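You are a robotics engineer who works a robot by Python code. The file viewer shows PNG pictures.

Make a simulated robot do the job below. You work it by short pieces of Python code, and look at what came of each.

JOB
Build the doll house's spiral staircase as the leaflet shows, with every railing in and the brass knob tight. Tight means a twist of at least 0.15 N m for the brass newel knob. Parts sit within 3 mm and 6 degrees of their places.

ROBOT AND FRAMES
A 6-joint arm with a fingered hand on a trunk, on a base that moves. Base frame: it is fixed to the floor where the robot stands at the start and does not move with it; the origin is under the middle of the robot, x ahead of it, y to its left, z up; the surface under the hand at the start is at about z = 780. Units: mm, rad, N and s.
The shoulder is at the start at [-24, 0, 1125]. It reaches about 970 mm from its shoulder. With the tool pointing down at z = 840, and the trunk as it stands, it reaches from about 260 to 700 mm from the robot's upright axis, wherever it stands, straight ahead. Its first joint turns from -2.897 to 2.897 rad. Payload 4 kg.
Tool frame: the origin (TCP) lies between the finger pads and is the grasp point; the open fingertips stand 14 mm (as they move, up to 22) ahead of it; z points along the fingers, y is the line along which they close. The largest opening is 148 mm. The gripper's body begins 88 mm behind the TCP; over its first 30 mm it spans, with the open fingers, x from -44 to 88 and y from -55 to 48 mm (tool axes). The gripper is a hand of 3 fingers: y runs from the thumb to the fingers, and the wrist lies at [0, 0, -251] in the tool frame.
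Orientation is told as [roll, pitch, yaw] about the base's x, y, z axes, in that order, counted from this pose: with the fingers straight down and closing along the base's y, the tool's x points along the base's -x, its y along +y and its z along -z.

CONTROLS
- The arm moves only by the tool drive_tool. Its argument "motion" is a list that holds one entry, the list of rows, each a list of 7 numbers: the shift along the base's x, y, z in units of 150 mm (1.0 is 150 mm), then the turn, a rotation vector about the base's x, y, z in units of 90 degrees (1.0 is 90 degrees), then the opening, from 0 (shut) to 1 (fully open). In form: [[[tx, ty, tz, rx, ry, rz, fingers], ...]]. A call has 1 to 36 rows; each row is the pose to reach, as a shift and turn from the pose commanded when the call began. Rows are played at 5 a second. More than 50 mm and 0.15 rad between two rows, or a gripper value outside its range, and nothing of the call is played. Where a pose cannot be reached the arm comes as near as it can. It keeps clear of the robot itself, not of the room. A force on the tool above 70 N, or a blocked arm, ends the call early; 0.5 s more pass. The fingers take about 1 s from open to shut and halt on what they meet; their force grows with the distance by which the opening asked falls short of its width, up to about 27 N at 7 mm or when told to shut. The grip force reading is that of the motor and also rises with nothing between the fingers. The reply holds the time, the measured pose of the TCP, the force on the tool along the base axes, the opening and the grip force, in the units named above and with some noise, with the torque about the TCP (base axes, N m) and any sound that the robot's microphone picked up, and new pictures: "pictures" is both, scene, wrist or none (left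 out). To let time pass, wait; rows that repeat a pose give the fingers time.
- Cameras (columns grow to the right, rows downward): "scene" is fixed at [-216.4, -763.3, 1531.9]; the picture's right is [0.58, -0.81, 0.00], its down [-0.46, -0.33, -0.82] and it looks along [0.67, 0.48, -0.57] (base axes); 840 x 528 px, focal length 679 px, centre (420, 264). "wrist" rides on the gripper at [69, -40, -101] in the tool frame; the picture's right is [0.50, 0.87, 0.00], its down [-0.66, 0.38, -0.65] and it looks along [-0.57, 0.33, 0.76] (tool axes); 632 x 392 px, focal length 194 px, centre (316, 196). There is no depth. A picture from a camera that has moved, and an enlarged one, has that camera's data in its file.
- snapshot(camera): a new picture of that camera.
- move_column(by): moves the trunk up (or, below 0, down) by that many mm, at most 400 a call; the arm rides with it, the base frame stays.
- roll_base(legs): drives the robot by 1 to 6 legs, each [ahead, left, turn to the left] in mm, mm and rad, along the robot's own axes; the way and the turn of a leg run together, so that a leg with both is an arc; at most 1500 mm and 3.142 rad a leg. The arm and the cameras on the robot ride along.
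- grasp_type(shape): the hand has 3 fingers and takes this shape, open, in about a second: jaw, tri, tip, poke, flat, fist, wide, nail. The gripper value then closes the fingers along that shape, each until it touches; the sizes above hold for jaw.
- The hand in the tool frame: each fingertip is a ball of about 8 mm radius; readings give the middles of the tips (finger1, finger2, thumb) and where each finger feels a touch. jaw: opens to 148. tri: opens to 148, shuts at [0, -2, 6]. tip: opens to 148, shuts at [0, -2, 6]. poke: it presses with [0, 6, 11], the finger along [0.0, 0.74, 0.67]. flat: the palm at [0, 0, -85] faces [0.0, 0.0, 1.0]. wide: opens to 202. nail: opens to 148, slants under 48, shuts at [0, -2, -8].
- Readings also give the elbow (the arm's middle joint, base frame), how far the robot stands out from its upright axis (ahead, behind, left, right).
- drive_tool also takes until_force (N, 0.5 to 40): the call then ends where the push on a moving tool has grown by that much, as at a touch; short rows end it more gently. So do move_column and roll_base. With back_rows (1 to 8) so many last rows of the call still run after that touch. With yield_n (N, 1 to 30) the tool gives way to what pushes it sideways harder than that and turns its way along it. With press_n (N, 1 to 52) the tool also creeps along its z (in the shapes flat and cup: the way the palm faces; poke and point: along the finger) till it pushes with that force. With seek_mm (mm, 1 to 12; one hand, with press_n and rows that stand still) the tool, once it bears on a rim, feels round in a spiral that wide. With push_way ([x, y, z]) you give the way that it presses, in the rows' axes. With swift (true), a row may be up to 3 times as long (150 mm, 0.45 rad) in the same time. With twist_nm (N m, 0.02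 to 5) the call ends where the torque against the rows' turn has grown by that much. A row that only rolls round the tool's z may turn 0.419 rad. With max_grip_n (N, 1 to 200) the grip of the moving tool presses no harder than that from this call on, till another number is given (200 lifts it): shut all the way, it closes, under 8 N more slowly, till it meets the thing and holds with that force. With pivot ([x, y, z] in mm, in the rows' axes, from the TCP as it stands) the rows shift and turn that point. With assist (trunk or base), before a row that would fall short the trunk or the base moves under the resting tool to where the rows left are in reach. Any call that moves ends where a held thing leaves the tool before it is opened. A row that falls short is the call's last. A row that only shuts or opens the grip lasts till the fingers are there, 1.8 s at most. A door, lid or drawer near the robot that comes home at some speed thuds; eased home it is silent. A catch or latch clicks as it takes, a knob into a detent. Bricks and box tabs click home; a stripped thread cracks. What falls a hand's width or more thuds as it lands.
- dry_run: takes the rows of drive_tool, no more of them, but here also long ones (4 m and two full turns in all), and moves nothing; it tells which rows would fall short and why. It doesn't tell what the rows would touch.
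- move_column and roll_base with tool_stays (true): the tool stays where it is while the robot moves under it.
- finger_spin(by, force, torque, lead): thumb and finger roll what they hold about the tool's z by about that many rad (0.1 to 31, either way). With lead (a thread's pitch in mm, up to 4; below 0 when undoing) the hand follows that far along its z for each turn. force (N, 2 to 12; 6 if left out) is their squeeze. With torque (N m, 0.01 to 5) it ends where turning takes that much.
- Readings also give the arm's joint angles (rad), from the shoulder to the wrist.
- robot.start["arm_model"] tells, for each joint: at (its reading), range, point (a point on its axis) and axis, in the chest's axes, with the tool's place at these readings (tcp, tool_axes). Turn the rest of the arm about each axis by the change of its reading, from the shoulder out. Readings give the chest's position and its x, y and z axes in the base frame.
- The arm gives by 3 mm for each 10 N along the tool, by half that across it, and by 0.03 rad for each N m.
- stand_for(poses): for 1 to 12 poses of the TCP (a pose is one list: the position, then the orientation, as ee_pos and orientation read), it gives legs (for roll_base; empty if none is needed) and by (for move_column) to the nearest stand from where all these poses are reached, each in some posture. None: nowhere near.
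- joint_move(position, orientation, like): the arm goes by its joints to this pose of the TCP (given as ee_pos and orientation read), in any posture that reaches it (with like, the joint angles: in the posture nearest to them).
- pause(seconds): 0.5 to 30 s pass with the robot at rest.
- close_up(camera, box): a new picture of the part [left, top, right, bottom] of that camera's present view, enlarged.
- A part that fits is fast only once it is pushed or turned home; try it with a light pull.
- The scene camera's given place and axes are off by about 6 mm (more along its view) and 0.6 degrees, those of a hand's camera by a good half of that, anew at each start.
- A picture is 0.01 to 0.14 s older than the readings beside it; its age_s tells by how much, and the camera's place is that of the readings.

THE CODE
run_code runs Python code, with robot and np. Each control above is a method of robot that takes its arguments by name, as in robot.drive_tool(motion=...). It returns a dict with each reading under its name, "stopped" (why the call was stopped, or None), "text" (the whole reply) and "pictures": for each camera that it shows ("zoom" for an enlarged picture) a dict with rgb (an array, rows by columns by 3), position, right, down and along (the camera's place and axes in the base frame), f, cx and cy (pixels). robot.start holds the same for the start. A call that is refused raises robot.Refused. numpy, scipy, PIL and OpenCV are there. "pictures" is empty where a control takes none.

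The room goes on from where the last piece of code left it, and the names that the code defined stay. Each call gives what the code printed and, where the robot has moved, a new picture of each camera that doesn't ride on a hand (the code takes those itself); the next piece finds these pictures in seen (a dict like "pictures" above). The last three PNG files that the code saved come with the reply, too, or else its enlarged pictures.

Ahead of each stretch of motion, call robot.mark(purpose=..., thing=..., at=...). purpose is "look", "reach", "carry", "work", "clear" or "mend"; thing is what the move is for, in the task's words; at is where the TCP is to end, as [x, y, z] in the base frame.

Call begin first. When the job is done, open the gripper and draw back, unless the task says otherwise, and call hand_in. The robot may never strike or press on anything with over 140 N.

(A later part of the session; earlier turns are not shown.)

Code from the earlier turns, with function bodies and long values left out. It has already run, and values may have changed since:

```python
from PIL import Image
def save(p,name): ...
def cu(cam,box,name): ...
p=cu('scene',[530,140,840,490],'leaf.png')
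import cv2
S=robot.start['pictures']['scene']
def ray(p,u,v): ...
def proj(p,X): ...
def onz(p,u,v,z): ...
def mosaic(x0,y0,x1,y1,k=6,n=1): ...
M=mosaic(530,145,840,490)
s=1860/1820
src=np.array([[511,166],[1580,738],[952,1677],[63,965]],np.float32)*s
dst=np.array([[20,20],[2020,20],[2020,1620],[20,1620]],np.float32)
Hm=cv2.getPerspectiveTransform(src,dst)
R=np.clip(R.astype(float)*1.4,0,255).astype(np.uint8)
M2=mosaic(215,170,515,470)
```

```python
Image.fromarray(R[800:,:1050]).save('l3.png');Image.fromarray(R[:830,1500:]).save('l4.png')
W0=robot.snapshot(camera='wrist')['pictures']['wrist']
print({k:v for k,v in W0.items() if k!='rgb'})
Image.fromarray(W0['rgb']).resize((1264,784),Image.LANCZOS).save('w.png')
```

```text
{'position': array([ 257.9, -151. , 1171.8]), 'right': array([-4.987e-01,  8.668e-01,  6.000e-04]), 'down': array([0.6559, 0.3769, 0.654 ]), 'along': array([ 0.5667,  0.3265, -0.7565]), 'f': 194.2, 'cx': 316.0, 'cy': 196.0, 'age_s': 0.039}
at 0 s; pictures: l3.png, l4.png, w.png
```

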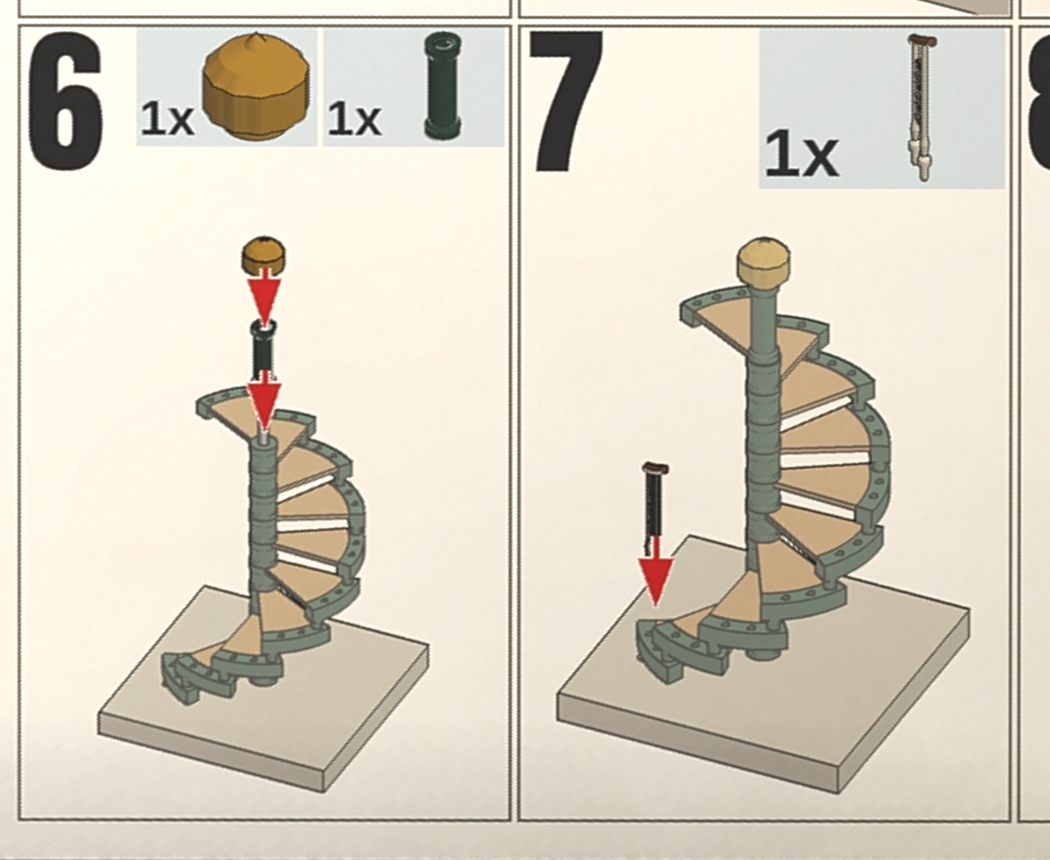

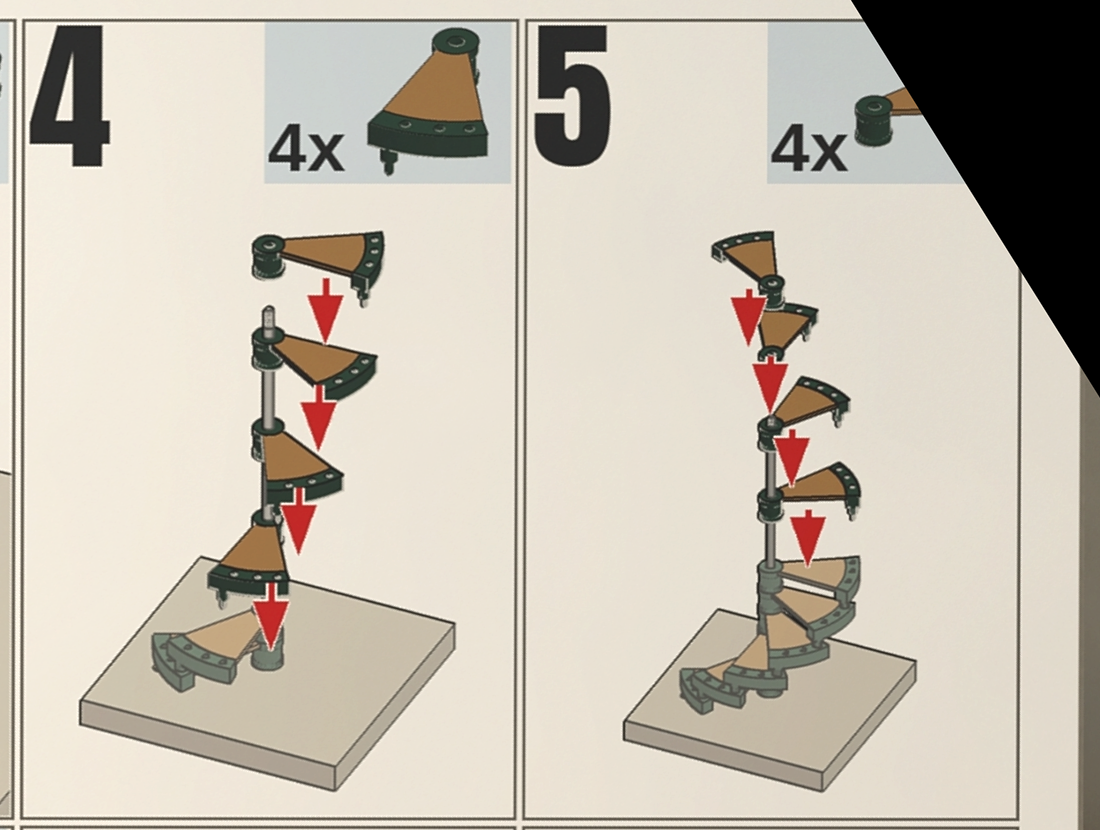

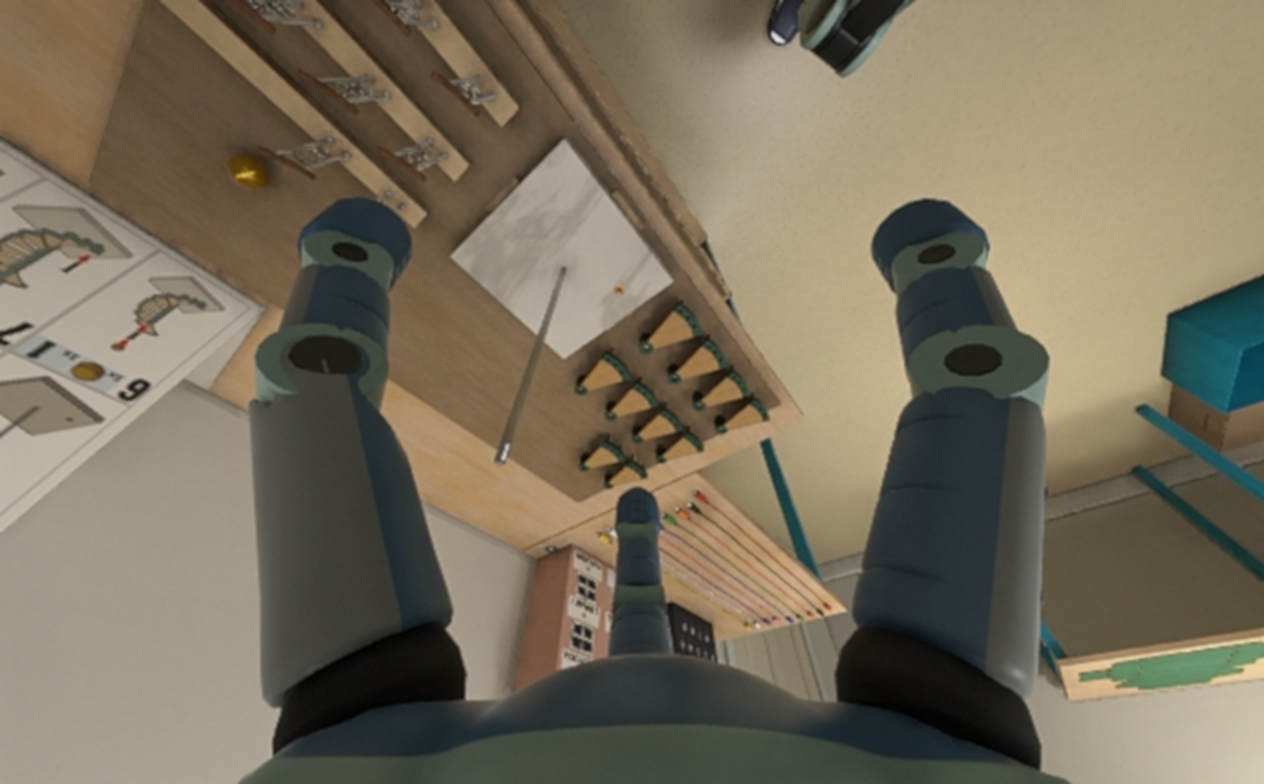

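```python
CAM={'scene':(840,528),'wrist':(632,392)}
def mos(cam,x0,y0,x1,y1,k=6,n=1):
    """mosaic at k x; returns camera dict usable with ray/proj"""
    Wc,Hc=CAM[cam]; bw=Wc//6; bh=Hc//6
    f0={'scene':678.6,'wrist':194.2}[cam]; cx0=Wc/2; cy0=Hc/2
    W=int((x1-x0)*k);H=int((y1-y0)*k)
    acc=np.zeros((H,W,3),np.float32);wt=np.zeros((H,W,1),np.float32)
    ps=[]
    uu,vv=np.meshgrid((np.arange(W)+.5)/k+x0,(np.arange(H)+.5)/k+y0)
    nx=max(1,int(np.ceil((x1-x0-bw)/(bw-4)))+1);ny=max(1,int(np.ceil((y1-y0-bh)/(bh-4)))+1)
    for x in np.linspace(x0,max(x0,x1-bw),nx):
        for y in np.linspace(y0,max(y0,y1-bh),ny):
            xx=int(np.clip(round(x),0,Wc-bw));yy=int(np.clip(round(y),0,Hc-bh))
            for _ in range(n):
                p=robot.close_up(camera=cam,box=[xx,yy,xx+bw,yy+bh])['pictures']['zoom'];ps.append(p)
                mx=((uu-cx0)/f0*p['f']+p['cx']-.5).astype(np.float32);my=((vv-cy0)/f0*p['f']+p['cy']-.5).astype(np.float32)
                im=cv2.remap(p['rgb'].astype(np.float32),mx,my,cv2.INTER_LINEAR,borderMode=cv2.BORDER_REPLICATE)
                m=((mx>-1)&(mx<Wc)&(my>-1)&(my<Hc))[...,None]
                acc+=im*m;wt+=m
    out={kk:np.mean([q[kk] for q in ps],0) for kk in('position','right','down','along')}
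    out.update(rgb=np.clip(acc/np.maximum(wt,1),0,255).astype(np.uint8),f=f0*k,cx=(cx0-x0)*k-.5,cy=(cy0-y0)*k-.5,cam=cam)
    out['spread']=np.std([q['position'] for q in ps],0)
    return out
A0=mos('wrist',100,0,400,260)
print(A0['spread'],A0['position'])
save(A0,'w.png')
B0=mos('scene',215,170,515,470)
```

```text
[5.68434189e-14 0.00000000e+00 2.27373675e-13] [ 257.9 -151.  1171.8]
at 0 s; pictures: w.png
```

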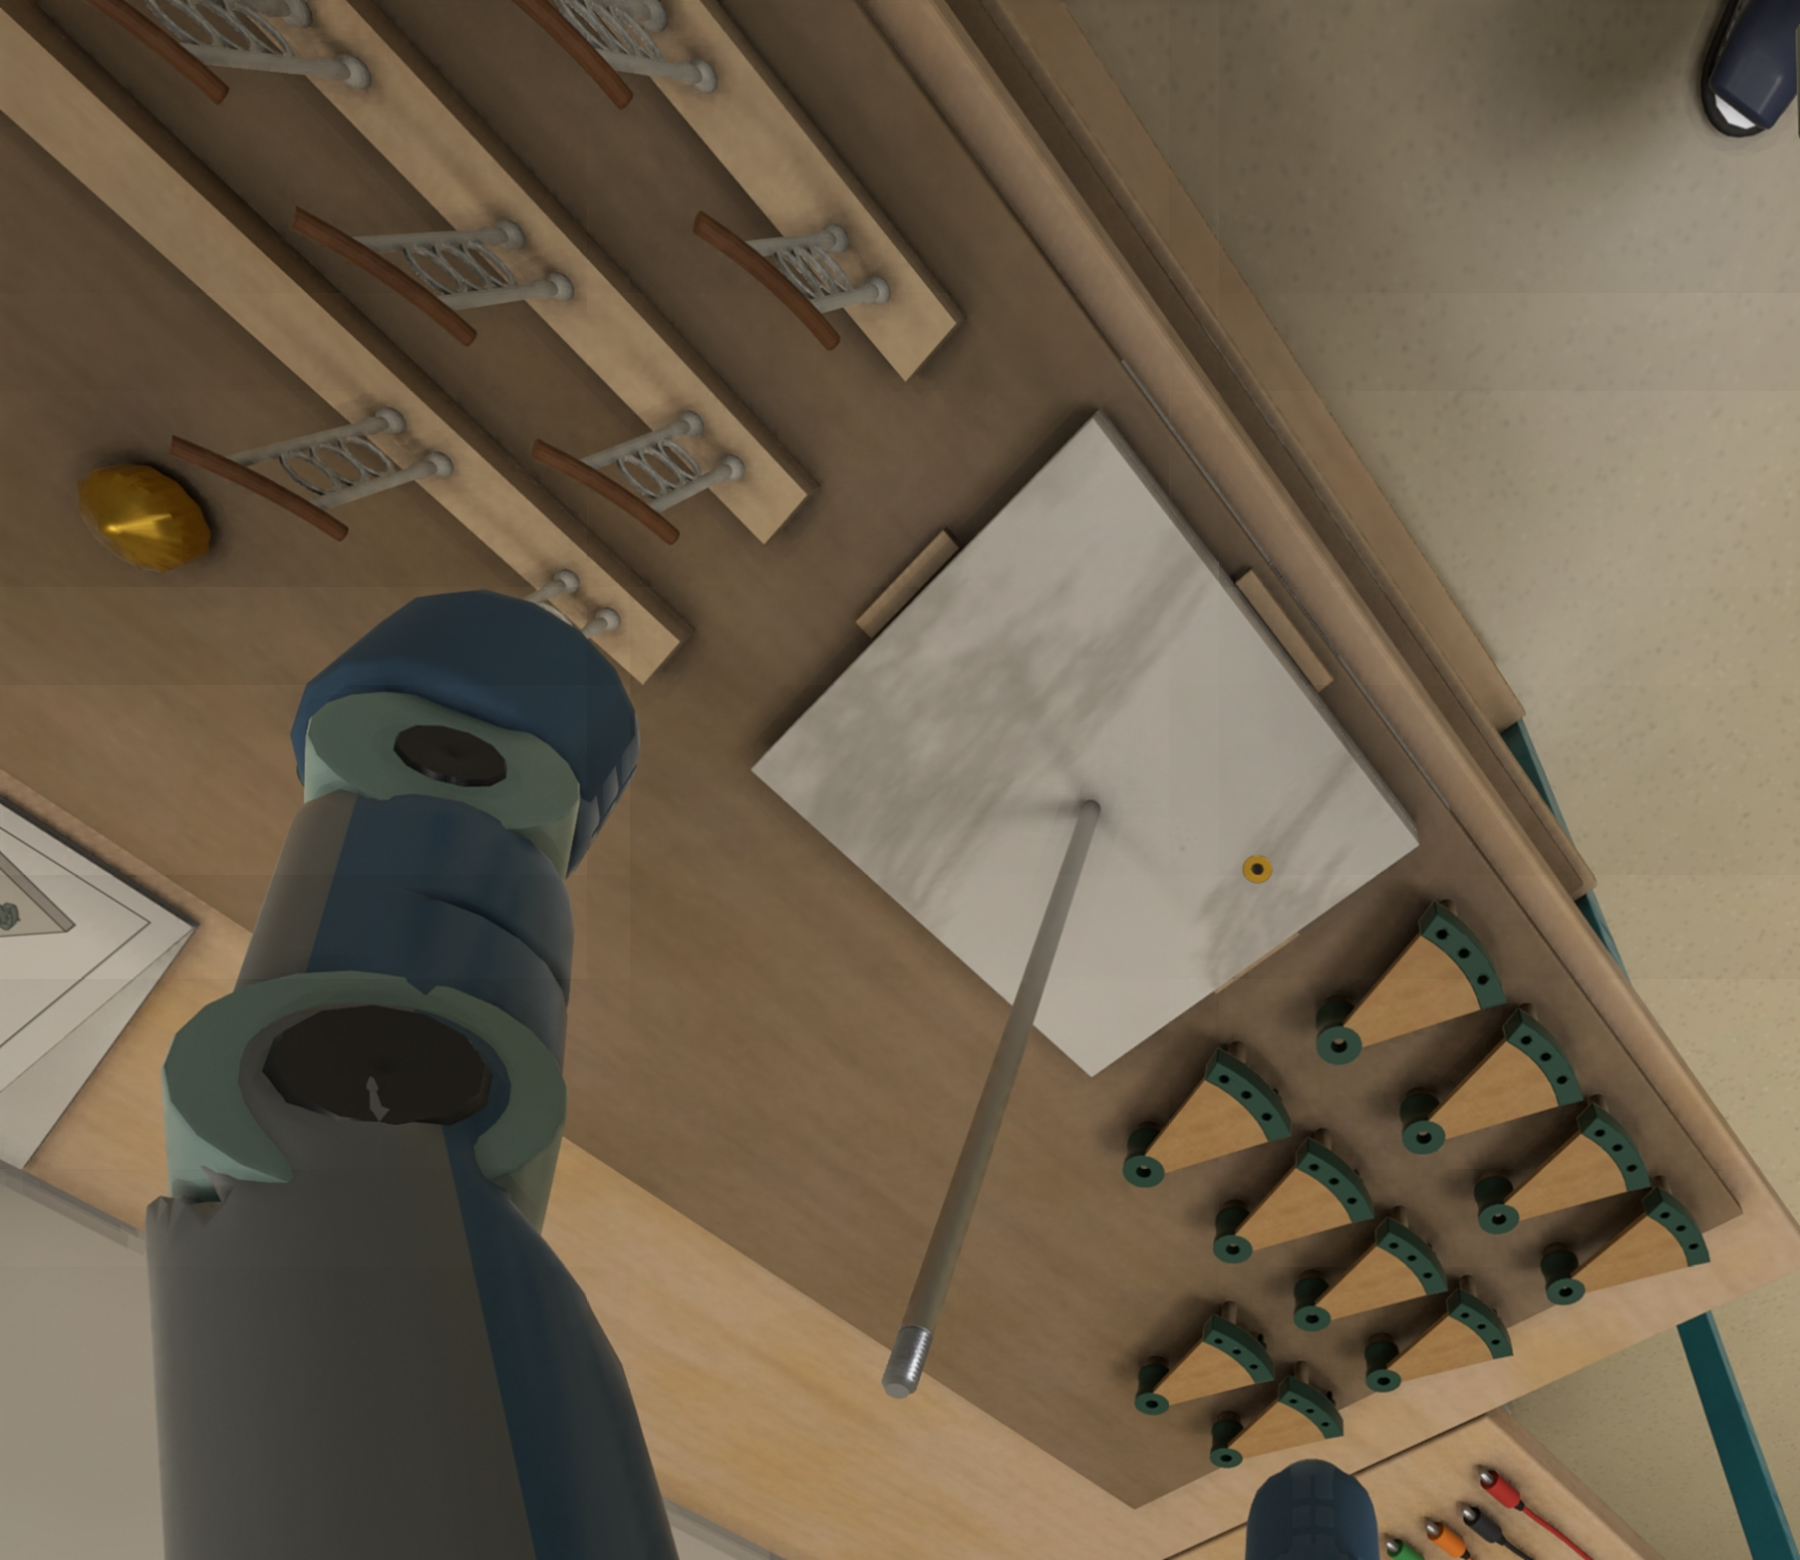

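```python
from scipy.optimize import least_squares
from scipy.spatial.transform import Rotation as Rot
def tri(obs):
    A=np.zeros((3,3));b=np.zeros(3)
    for p,(u,v) in obs:
        d=ray(p,u,v);P=np.eye(3)-np.outer(d,d);A+=P;b+=P@np.array(p['position'])
    X=np.linalg.solve(A,b)
    return X,[np.round(proj(p,X)-np.array(uv),1) for p,uv in obs]
F={'c1':((376,775),(1418,845)),'c2':((838,609),(1092,1077)),'c3':((1096,880),(751,770)),'c4':((604,1077),(1095,417)),
'brass':((563.5,767),(1257,869)),'pb':((729.5,824),(1090,809)),'pt':((665,86),(898,1390)),
'h0':((518.5,608),(1339,1045)),'h1':((443.5,521),(1423,1137)),'h2':((374,439),(1498,1218)),'h3':((307.5,360.5),(1565,1291)),
'h4':((806.5,509.5),(1144,1170)),'h5':((726,428),(1232,1249)),'h6':((650.5,350.5),(1312,1318)),'h8':((909.5,268),(1152,1404)),'h9':((833.5,200),(1226,1458)),
'h0a':((331.5,653.5),(1482.5,979)),'h0b':((346.5,676),(1464,953.5)),'h0c':((367,692),(1441.5,934)),
'knob':((1643,1063),(111,529)),
'r0a':((777,1169),(877,291)),'r0b':((801,1199),(835,239)),
'r4a':((987,1081),(732,468)),'r4b':((1012,1109),(690,424)),
'r8a':((1185,996),(607,621)),'r8b':((1211,1023),(566,583)),
'r9a':((1287,1104),(440,465)),'r9b':((1314,1132),(391,422)),
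'mat':((1029,153),(1135,1508)),'mat2':((64,452),(1742,1213))}
for k,(a,b) in F.items():
    X,e=tri([(B0,a),(A0,b)]);print(k,X.round(1),e)
```

```text
c1 [379.3 -39.6 829.7] [array([-9.2,  2.5]), array([-7.9,  3.6])]
c2 [518.6 -90.7 824.8] [array([-10.1,   9.7]), array([-7.7,  8.4])]
c3 [ 465.8 -227.4  820.9] [array([-10. ,   9.7]), array([-8.6,  9. ])]
c4 [ 327.2 -172.9  823.5] [array([-12.2,   4.9]), array([-11.2,   7.4])]
brass [413.  -78.9 828.1] [array([-10.6,   5.1]), array([-8.7,  5.7])]
pb [ 422.4 -132.6  825.8] [array([-10.3,   6.5]), array([-8.5,  6.8])]
pt [ 425.6 -131.7 1052.6] [array([-5.8, 15.9]), array([-10. ,  24.5])]
h0 [452.5 -24.8 837.7] [array([-10.8,   5.5]), array([-8.5,  5.7])]
h1 [469.5  21.6 841.2] [array([-9.7,  4.5]), array([-7.5,  4.6])]
h2 [485.6  66.6 845.3] [array([-9.6,  3.9]), array([-7.3,  4. ])]
h3 [499.9 109.2 851.5] [array([-9.,  3.]), array([-6.8,  3.1])]
h4 [544.1 -57.  832.8] [array([-10.5,  11. ]), array([-7.8,  9.3])]
h5 [563.1  -8.2 834.4] [array([-9.4, 10. ]), array([-6.8,  8.3])]
h6 [581.4  40.2 836.1] [array([-9.6, 10.3]), array([-6.7,  8.3])]
h8 [677.4  10.1 829.9] [array([-6.5, 13. ]), array([-4.5,  9.7])]
h9 [697.9  60.5 829.7] [array([-5.8, 12.8]), array([-3.8,  9.4])]
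h0a [404.    1.5 840. ] [array([-8.8,  2.1]), array([-7.3,  3. ])]
h0b [399.7  -8.8 838.9] [array([-8.8,  2.3]), array([-7.4,  3.2])]
h0c [397.6 -19.1 838.8] [array([-9. ,  2.5]), array([-7.6,  3.4])]
knob [ 483.2 -390.7  824.8] [array([-11.3,  14.5]), array([-12.2,  13.3])]
r0a [ 330.3 -228.9  819.3] [array([-11. ,   5.7]), array([-10.2,   7.9])]
r0b [ 325.8 -240.6  818.9] [array([-11.4,   6. ]), array([-10.7,   8.4])]
r4a [ 386.9 -251.4  818.4] [array([-11.4,   8.3]), array([-10.3,   9.2])]
r4b [ 382.3 -263.1  818.2] [array([-11.7,   8.5]), array([-10.7,   9.6])]
r8a [ 443.7 -273.8  818. ] [array([-10. ,   9.6]), array([-9.1,  9.3])]
r8b [ 439.1 -285.5  817.7] [array([-10.4,   9.9]), array([-9.5,  9.7])]
r9a [ 425.8 -319.1  816.6] [array([-11.1,  10.7]), array([-10.6,  10.6])]
r9b [ 421.2 -330.8  816.7] [array([-10.8,  10.4]), array([-10.5,  10.5])]
mat [801.   55.8 802.2] [array([-4.4, 14.5]), array([-2.9,  9.9])]
mat2 [443.9 161.6 828.2] [array([-3.2, -0.4]), array([-2.7,  0. ])]
at 0 s; pictures: none, as the robot has not moved
```

```python
def adj(p,d):
    q=dict(p);Rm=Rot.from_rotvec(d[3:6]).as_matrix()
    q['position']=np.array(p['position'])+d[:3]
    for k in('right','down','along'): q[k]=Rm@np.array(p[k])
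    return q
keys=list(F)
grp={k:('base' if k in('c1','c2','c3','c4','brass','pb') else 'hub' if k[0]=='h' else 'rail' if k[0]=='r' else 'mat' if k.startswith('mat') else k) for k in keys}
gs=sorted(set(grp.values()))
X0=np.array([tri([(B0,F[k][0]),(A0,F[k][1])])[0] for k in keys])
def unpack(x):
    zs=dict(zip(gs,x[12:12+len(gs)]));xy=x[12+len(gs):].reshape(-1,2)
    return adj(B0,x[:6]),adj(A0,x[6:12]),{k:np.r_[xy[i],zs[grp[k]]] for i,k in enumerate(keys)}
def res(x):
    b,a,P=unpack(x);r=[]
    for k in keys:
        s=3 if k in('pt','knob','pb') or k[0]=='r' else 1
        r+=list((proj(b,P[k])-F[k][0])/s)+list((proj(a,P[k])-F[k][1])/s)
    r+=list((P['pt']-P['pb'])[:2]/0.5)
    r+=list(x[:3]/6)+list(x[3:6]/0.01)+list(x[6:9]/3)+list(x[9:12]/0.006)
    return np.array(r)
x0=np.r_[np.zeros(12),[np.mean([X0[i,2] for i,k in enumerate(keys) if grp[k]==g]) for g in gs],X0[:,:2].ravel()]
sol=least_squares(res,x0,x_scale='jac')
b,a,P=unpack(sol.x);print(sol.cost,sol.x[:12].round(4))
for k in keys: print(k,P[k].round(1),(proj(b,P[k])-F[k][0]).round(1),(proj(a,P[k])-F[k][1]).round(1))
for i,j in(('c1','c2'),('c2','c3'),('c3','c4'),('c4','c1'),('c1','c3'),('c2','c4'),('pb','brass'),('h0','h0a'),('h0','h0b'),('h0','h0c'),('h0','h1'),('h1','h2'),('h2','h3'),('h0','h4'),('r0a','r0b'),('r4a','r4b')):
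    d=P[j]-P[i];print(i,j,np.linalg.norm(d).round(1),np.degrees(np.arctan2(d[1],d[0])).round(1))
```

```text
9.025151967099761 [-1.9422e+00  2.1799e+00  1.1092e+00 -8.3000e-03  4.7000e-03  1.3000e-03
  4.8540e-01 -5.4510e-01 -2.7730e-01 -5.7000e-03  1.0000e-03  1.8000e-03]
c1 [382.2 -35.6 813.9] [-0. -0.] [-0.1 -0. ]
c2 [521.  -90.1 813.9] [0.1 0. ] [ 0.2 -0. ]
c3 [ 465.6 -229.5  813.9] [ 0.3 -1.2] [ 0.3 -1. ]
c4 [ 326.6 -174.3  813.9] [-1.3  0.2] [-1.3  0.5]
brass [415.9 -76.6 813.9] [0.4 0.9] [0.5 0.6]
pb [ 424.  -132.4  813.9] [1.  1.6] [ 1.7 -0.6]
pt [ 423.9 -132.4 1048.3] [ 1.8 -0.3] [0.9 0.2]
h0 [457.7 -19.9 821.4] [-0.1  0.4] [-0.1  0.3]
h1 [477.5  30.4 821.4] [0.4 0.2] [0.5 0. ]
h2 [497.4  80.5 821.4] [0.1 0.1] [0.1 0. ]
h3 [517.6 131.2 821.4] [0.1 0.1] [0.1 0.1]
h4 [547.3 -55.5 821.4] [-0.5  0.6] [-0.5  0.8]
h5 [567.5  -5.1 821.4] [ 0.2 -0.2] [ 0.3 -0.2]
h6 [587.5  45.4 821.4] [-0.2  0. ] [-0.2  0.1]
h8 [677.6  10.1 821.4] [-0.1 -0.3] [-0.1 -0.3]
h9 [697.5  60.3 821.4] [-0.2 -0.6] [-0.3 -0.6]
h0a [409.2   8.7 821.4] [ 0.  -0.1] [ 0.  -0.1]
h0b [404.1  -2.7 821.4] [ 0.1 -0.4] [ 0.1 -0.4]
h0c [401.9 -13.4 821.4] [0.3 0.2] [0.3 0.1]
knob [ 482.2 -393.6  820.5] [-1.2  1.5] [-1.1  1.6]
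r0a [ 329.4 -231.3  811.2] [ 0.7 -0.2] [ 0.7 -0.3]
r0b [ 324.7 -243.2  811.2] [ 0.3 -0.3] [ 0.2 -0.3]
r4a [ 386.2 -253.9  811.2] [ 0.1 -0.4] [ 0.  -0.3]
r4b [ 381.5 -265.8  811.2] [-0.1 -0.1] [-0.1 -0. ]
r8a [ 443.4 -276.3  811.2] [ 1.2 -0.2] [ 1.3 -0.8]
r8b [ 438.6 -288.2  811.2] [ 0.9 -0.2] [ 1.  -0.6]
r9a [ 424.8 -322.   811.2] [-0.3 -0.7] [-0.3 -0.3]
r9b [ 420.3 -333.9  811.2] [ 0.5 -0.4] [ 0.5 -0.5]
mat [799.1  54.5 795. ] [0.  0.4] [0.1 0.6]
mat2 [459.4 188.1 795. ] [-0.2 -0.2] [-0.3 -0.2]
c1 c2 149.1 -21.4
c2 c3 150.0 -111.7
c3 c4 149.6 158.3
c4 c1 149.4 68.1
c1 c3 211.0 -66.7
c2 c4 211.9 -156.6
pb brass 56.4 98.3
h0 h0a 56.3 149.5
h0 h0b 56.3 162.2
h0 h0c 56.1 173.4
h0 h1 54.0 68.4
h1 h2 53.9 68.4
h2 h3 54.6 68.3
h0 h4 96.4 -21.7
r0a r0b 12.7 -111.6
r4a r4b 12.7 -111.4
at 0 s; pictures: none, as the robot has not moved
```

```python
H0=mos('scene',170,0,350,230,k=6)
Image.fromarray(np.clip(H0['rgb']*1.3,0,255).astype(np.uint8)).save('hand.png')
def crop(p,x0,y0,x1,y1,s=4,g=1.3,grid=20,pts=None,name=None,lines=None):
    im=p['rgb'][max(y0,0):y1,max(x0,0):x1];x0=max(x0,0);y0=max(y0,0)
    im=cv2.resize(np.clip(im.astype(np.float32)*g,0,255).astype(np.uint8),None,fx=s,fy=s,interpolation=cv2.INTER_CUBIC)
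    if grid:
        for x in range(int(np.ceil(x0/grid))*grid,x1,grid):
            X=int((x-x0+.5)*s);cv2.line(im,(X,0),(X,8),(255,255,0),1);cv2.putText(im,str(x),(X-12,20),0,.35,(255,255,0),1)
        for y in range(int(np.ceil(y0/grid))*grid,y1,grid):
            Y=int((y-y0+.5)*s);cv2.line(im,(0,Y),(8,Y),(255,255,0),1);cv2.putText(im,str(y),(10,Y+4),0,.35,(255,255,0),1)
    if pts is not None:
        for u,v in np.reshape(pts,(-1,2)): cv2.circle(im,(int(((u-x0+.5)*s-.5)*16),int(((v-y0+.5)*s-.5)*16)),24,(255,0,0),-1,cv2.LINE_AA,4)
    if lines is not None:
        for L in lines:
            q=(((np.array(L)-[x0,y0]+.5)*s-.5)*16).astype(np.int32);cv2.polylines(im,[q],False,(255,0,255),1,cv2.LINE_AA,4)
    if name: Image.fromarray(im).save(name)
    return im
B0=mos('scene',215,170,515,470,n=3)
crop(B0,290,480,860,780,s=3,g=1.6,name='c1.png')
crop(B0,1020,1230,1400,1640,s=3,g=1.4,name='c2.png');
```

```text
at 0 s; pictures: hand.png, c1.png, c2.png
```

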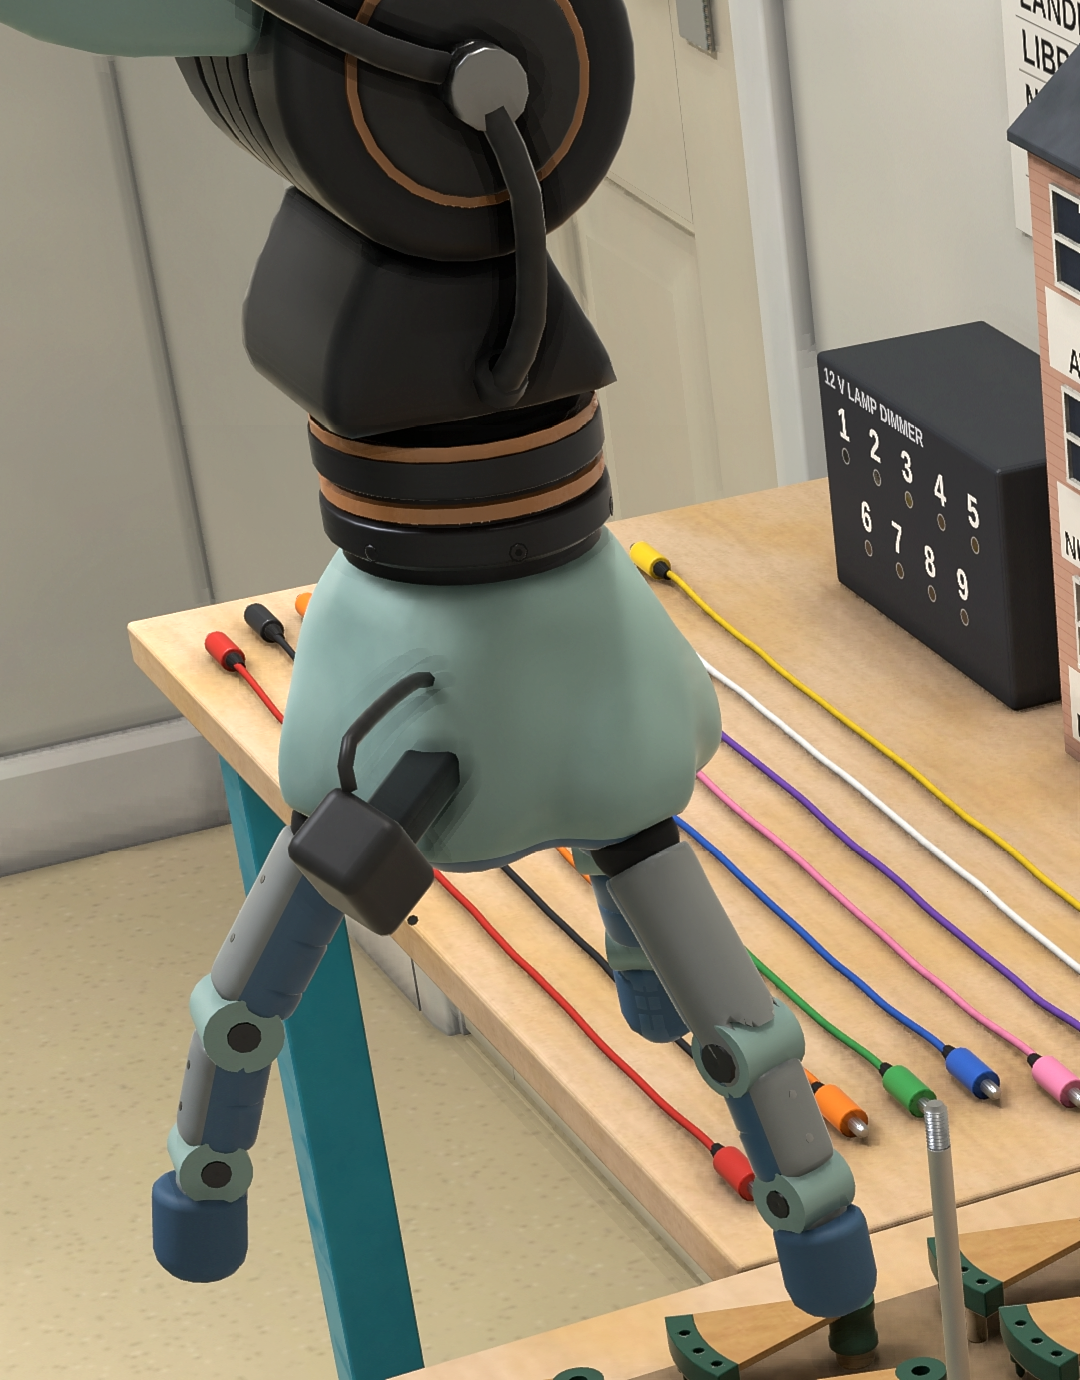

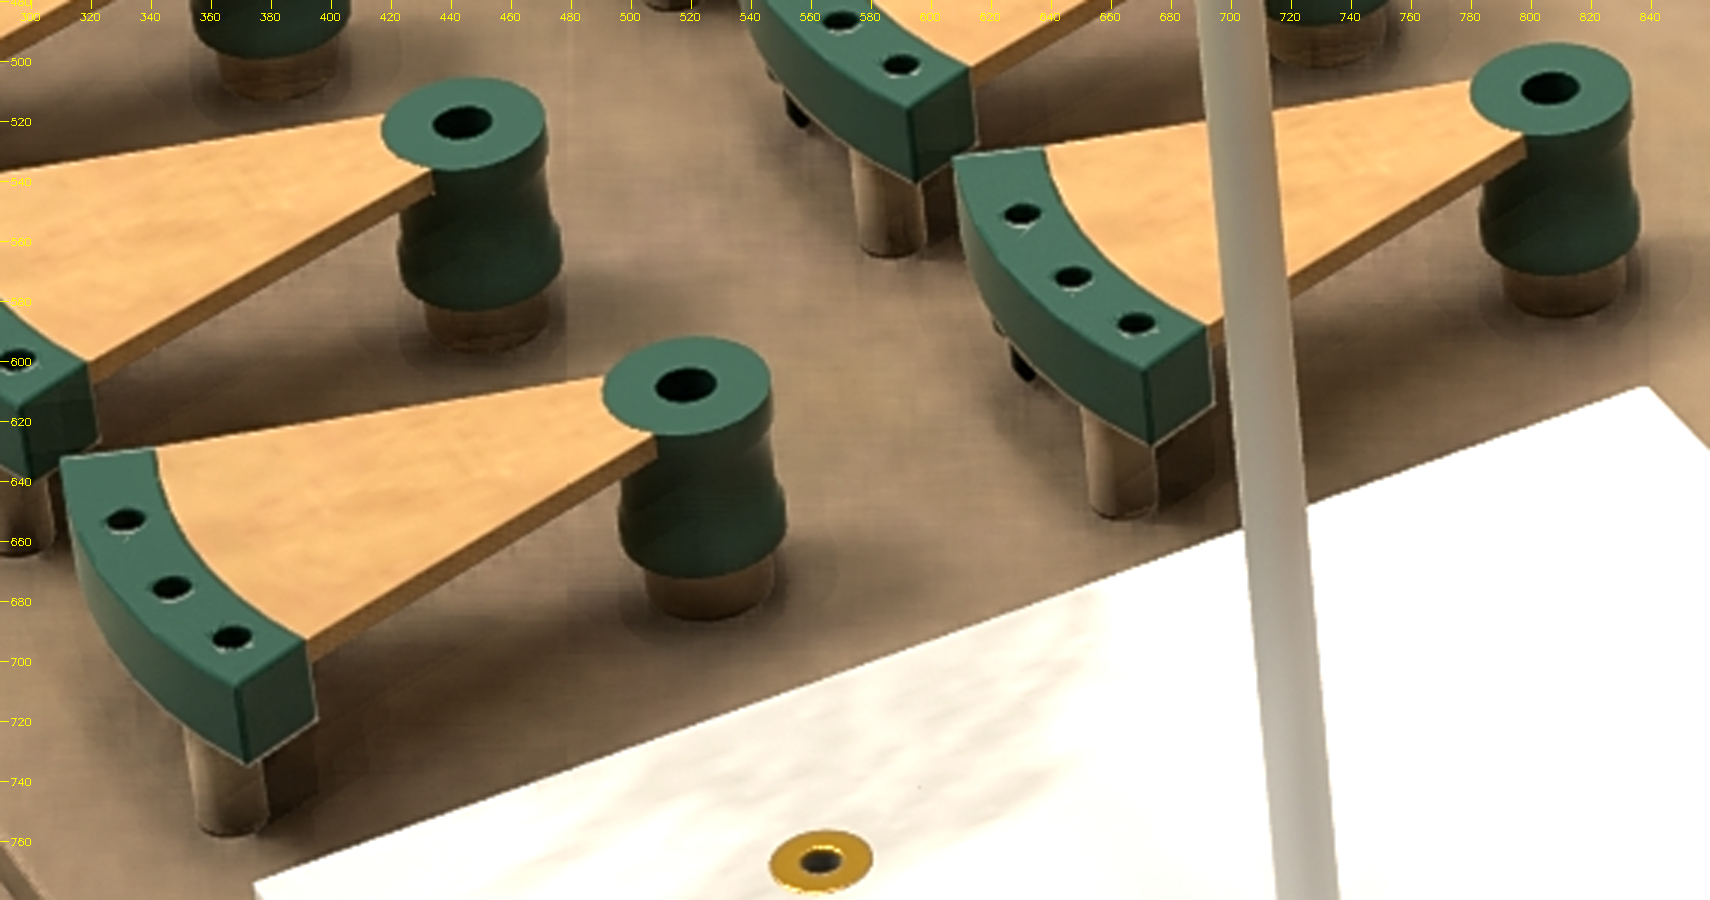

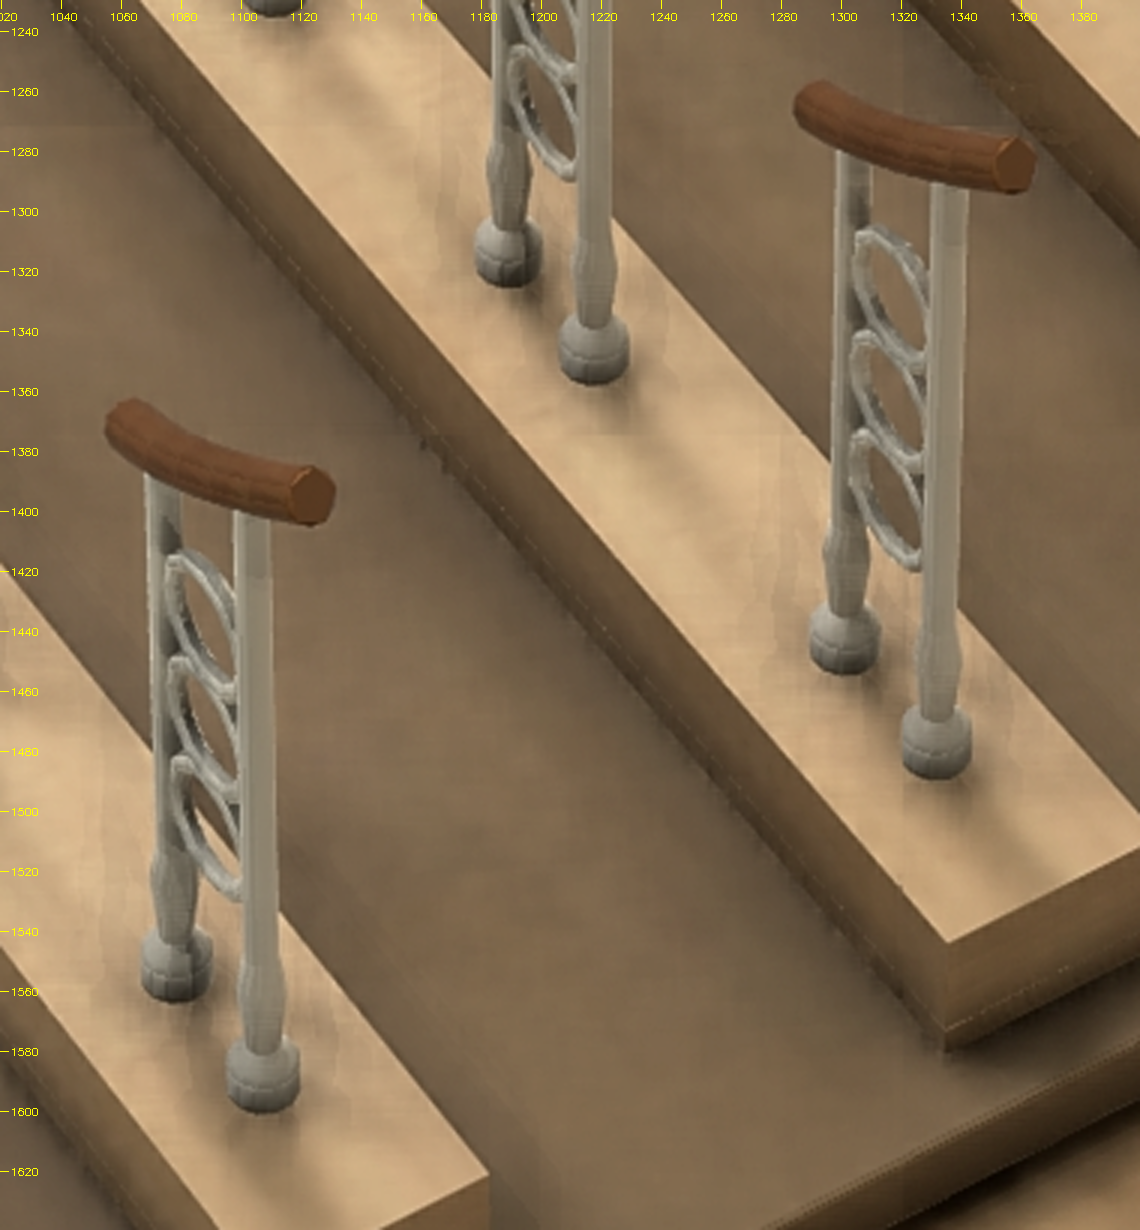

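```python
dS=sol.x[:6].copy()
b=adj(B0,dS)
def pol(X,c,a0=0):
    d=X[:2]-c[:2];return np.linalg.norm(d).round(2),((np.degrees(np.arctan2(d[1],d[0]))-a0+180)%360-180).round(2)
def c1(x,y): return (290+(x+.5)/3-.5,480+(y+.5)/3-.5)
zt=P['h0'][2]
hub=onz(b,*c1(686,385),zt);print(hub)
for n,xy in dict(o1=(61,458),i1=(155,449),o2=(242,684),i2=(304,639),ha=(125.5,519.5),hb=(171.5,587.5),hc=(231.5,637),hubL=(602,392),hubR=(770,380),holeL=(655,386),holeR=(717,383),haL=(106,520),haR=(145,519)).items():
    print(n,pol(onz(b,*c1(*xy),zt),hub,158.4))
def vert(p,X,uv):
    r=least_squares(lambda z:proj(p,[X[0],X[1],z[0]])-uv,[X[2]]);return r.x[0]-X[2],r.fun.round(1)
print('rim h',vert(b,onz(b,*c1(242,684),zt),c1(248,764)))
print('tread',vert(b,onz(b,*c1(655,436),zt),c1(657,454)))
print('hub h',vert(b,onz(b,*c1(688,435),zt),c1(704,578)))
hub4=onz(b,*c1(1550,88),zt)
Xp=hub4+56.3*np.array([np.cos(np.radians(143.4)),np.sin(np.radians(143.4)),0])
print('pin',vert(b,Xp,c1(1024,379)))
Xp0=hub+56.3*np.array([np.cos(np.radians(143.4)),np.sin(np.radians(143.4)),0])
print([(proj(b,Xp0+[0,0,-k])-[290,480])*3 for k in(18,24)])
# pole dia
dist=lambda p,X:(np.array(X)-p['position'])@p['along']
print('pole d',(1338-1278)/3*dist(b,P['pb']+[0,0,20])/b['f'])
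# railing
def c2(x,y): return (1020+(x+.5)/3-.5,1230+(y+.5)/3-.5)
zr=P['r0a'][2]
fa=onz(b,*c2(176,962),zr);fb=onz(b,*c2(263,1073),zr);print(fa,fb,np.linalg.norm(fa-fb))
print(vert(b,fa,c2(161,448)),vert(b,fb,c2(251,485)))
sc=dist(b,fb)/b['f']/3
print('foot d',72*sc,'post d',35*sc,'rail d',56*dist(b,fb+[0,0,60])/b['f']/3)
for n,(u,v) in dict(e1=((751,997),(832,345)),e2=((803,1010),(701,219)),f1=((966,911),(673,538)),f2=((1021,920),(538,446))).items():
    print(n,tri([(b,u),(a,v)]))
print('blk',tri([(b,(716,1152)),(a,(957,321))]),tri([(b,(924,1063)),(a,(808,494))]))
crop(B0,1400,780,1740,1200,s=3,g=1.5,name='c1.png')
crop(B0,620,60,720,160,s=8,g=1.2,name='c2.png');
crop(A0,1300,880,1600,1170,s=4,g=1.8,name='c3.png');
```

```text
[457.81121236 -19.74168003 821.42870213]
o1 (np.float64(60.96), np.float64(-20.87))
i1 (np.float64(51.87), np.float64(-20.5))
o2 (np.float64(60.62), np.float64(21.3))
i2 (np.float64(52.03), np.float64(20.89))
ha (np.float64(56.27), np.float64(-9.0))
hb (np.float64(56.27), np.float64(4.04))
hc (np.float64(56.28), np.float64(14.94))
hubL (np.float64(8.24), np.float64(-24.2))
hubR (np.float64(8.26), np.float64(153.43))
holeL (np.float64(3.05), np.float64(-29.28))
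holeR (np.float64(3.04), np.float64(153.92))
haL (np.float64(58.03), np.float64(-9.67))
haR (np.float64(54.51), np.float64(-8.29))
rim h (np.float64(-9.5962433115144), array([ 1.9, -0.3]))
tread (np.float64(-2.2127847785152426), array([ 0.1, -0. ]))
hub h (np.float64(-17.611013195415126), array([ 0.4, -0. ]))
pin (np.float64(-24.651864320974482), array([ 1.1, -0.1]))
[array([135.45928786, 631.4926354 ]), array([142.89138156, 679.788461  ])]
pole d 5.544042412769674
[ 274.79582254 -368.80525762  811.19168229] [ 270.0490559  -380.68547886  811.19168229] 12.793414335274909
(np.float64(55.90607754400878), array([ 0.6, -0. ])) (np.float64(63.50504941198801), array([ 0.1, -0. ]))
foot d 5.433645045511161 post d 2.6413552304568144 rail d 4.067277517081254
e1 (array([ 332.46272529, -225.01465261,  863.91642531]), [array([ 2.7, -1.6]), array([ 2.7, -2.1])])
e2 (array([ 322.81233384, -249.78656557,  878.61091393]), [array([-1.7,  1. ]), array([-1.9,  1.6])])
f1 (array([ 388.7900992 , -247.51050177,  864.12523178]), [array([ 1.3, -1.1]), array([ 1.3, -1.2])])
f2 (array([ 379.46216745, -272.10527425,  879.00818163]), [array([-1.5,  1.2]), array([-1.6,  1.6])])
blk (array([ 326.08485881, -212.85978014,  809.04601609]), [array([-1.2,  0.6]), array([-1.1,  0.9])]) (array([ 382.9731388 , -235.10829663,  809.51695019]), [array([-0.7,  0.4]), array([-0.6,  0.6])])
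at 0 s; pictures: c1.png, c2.png, c3.png
```

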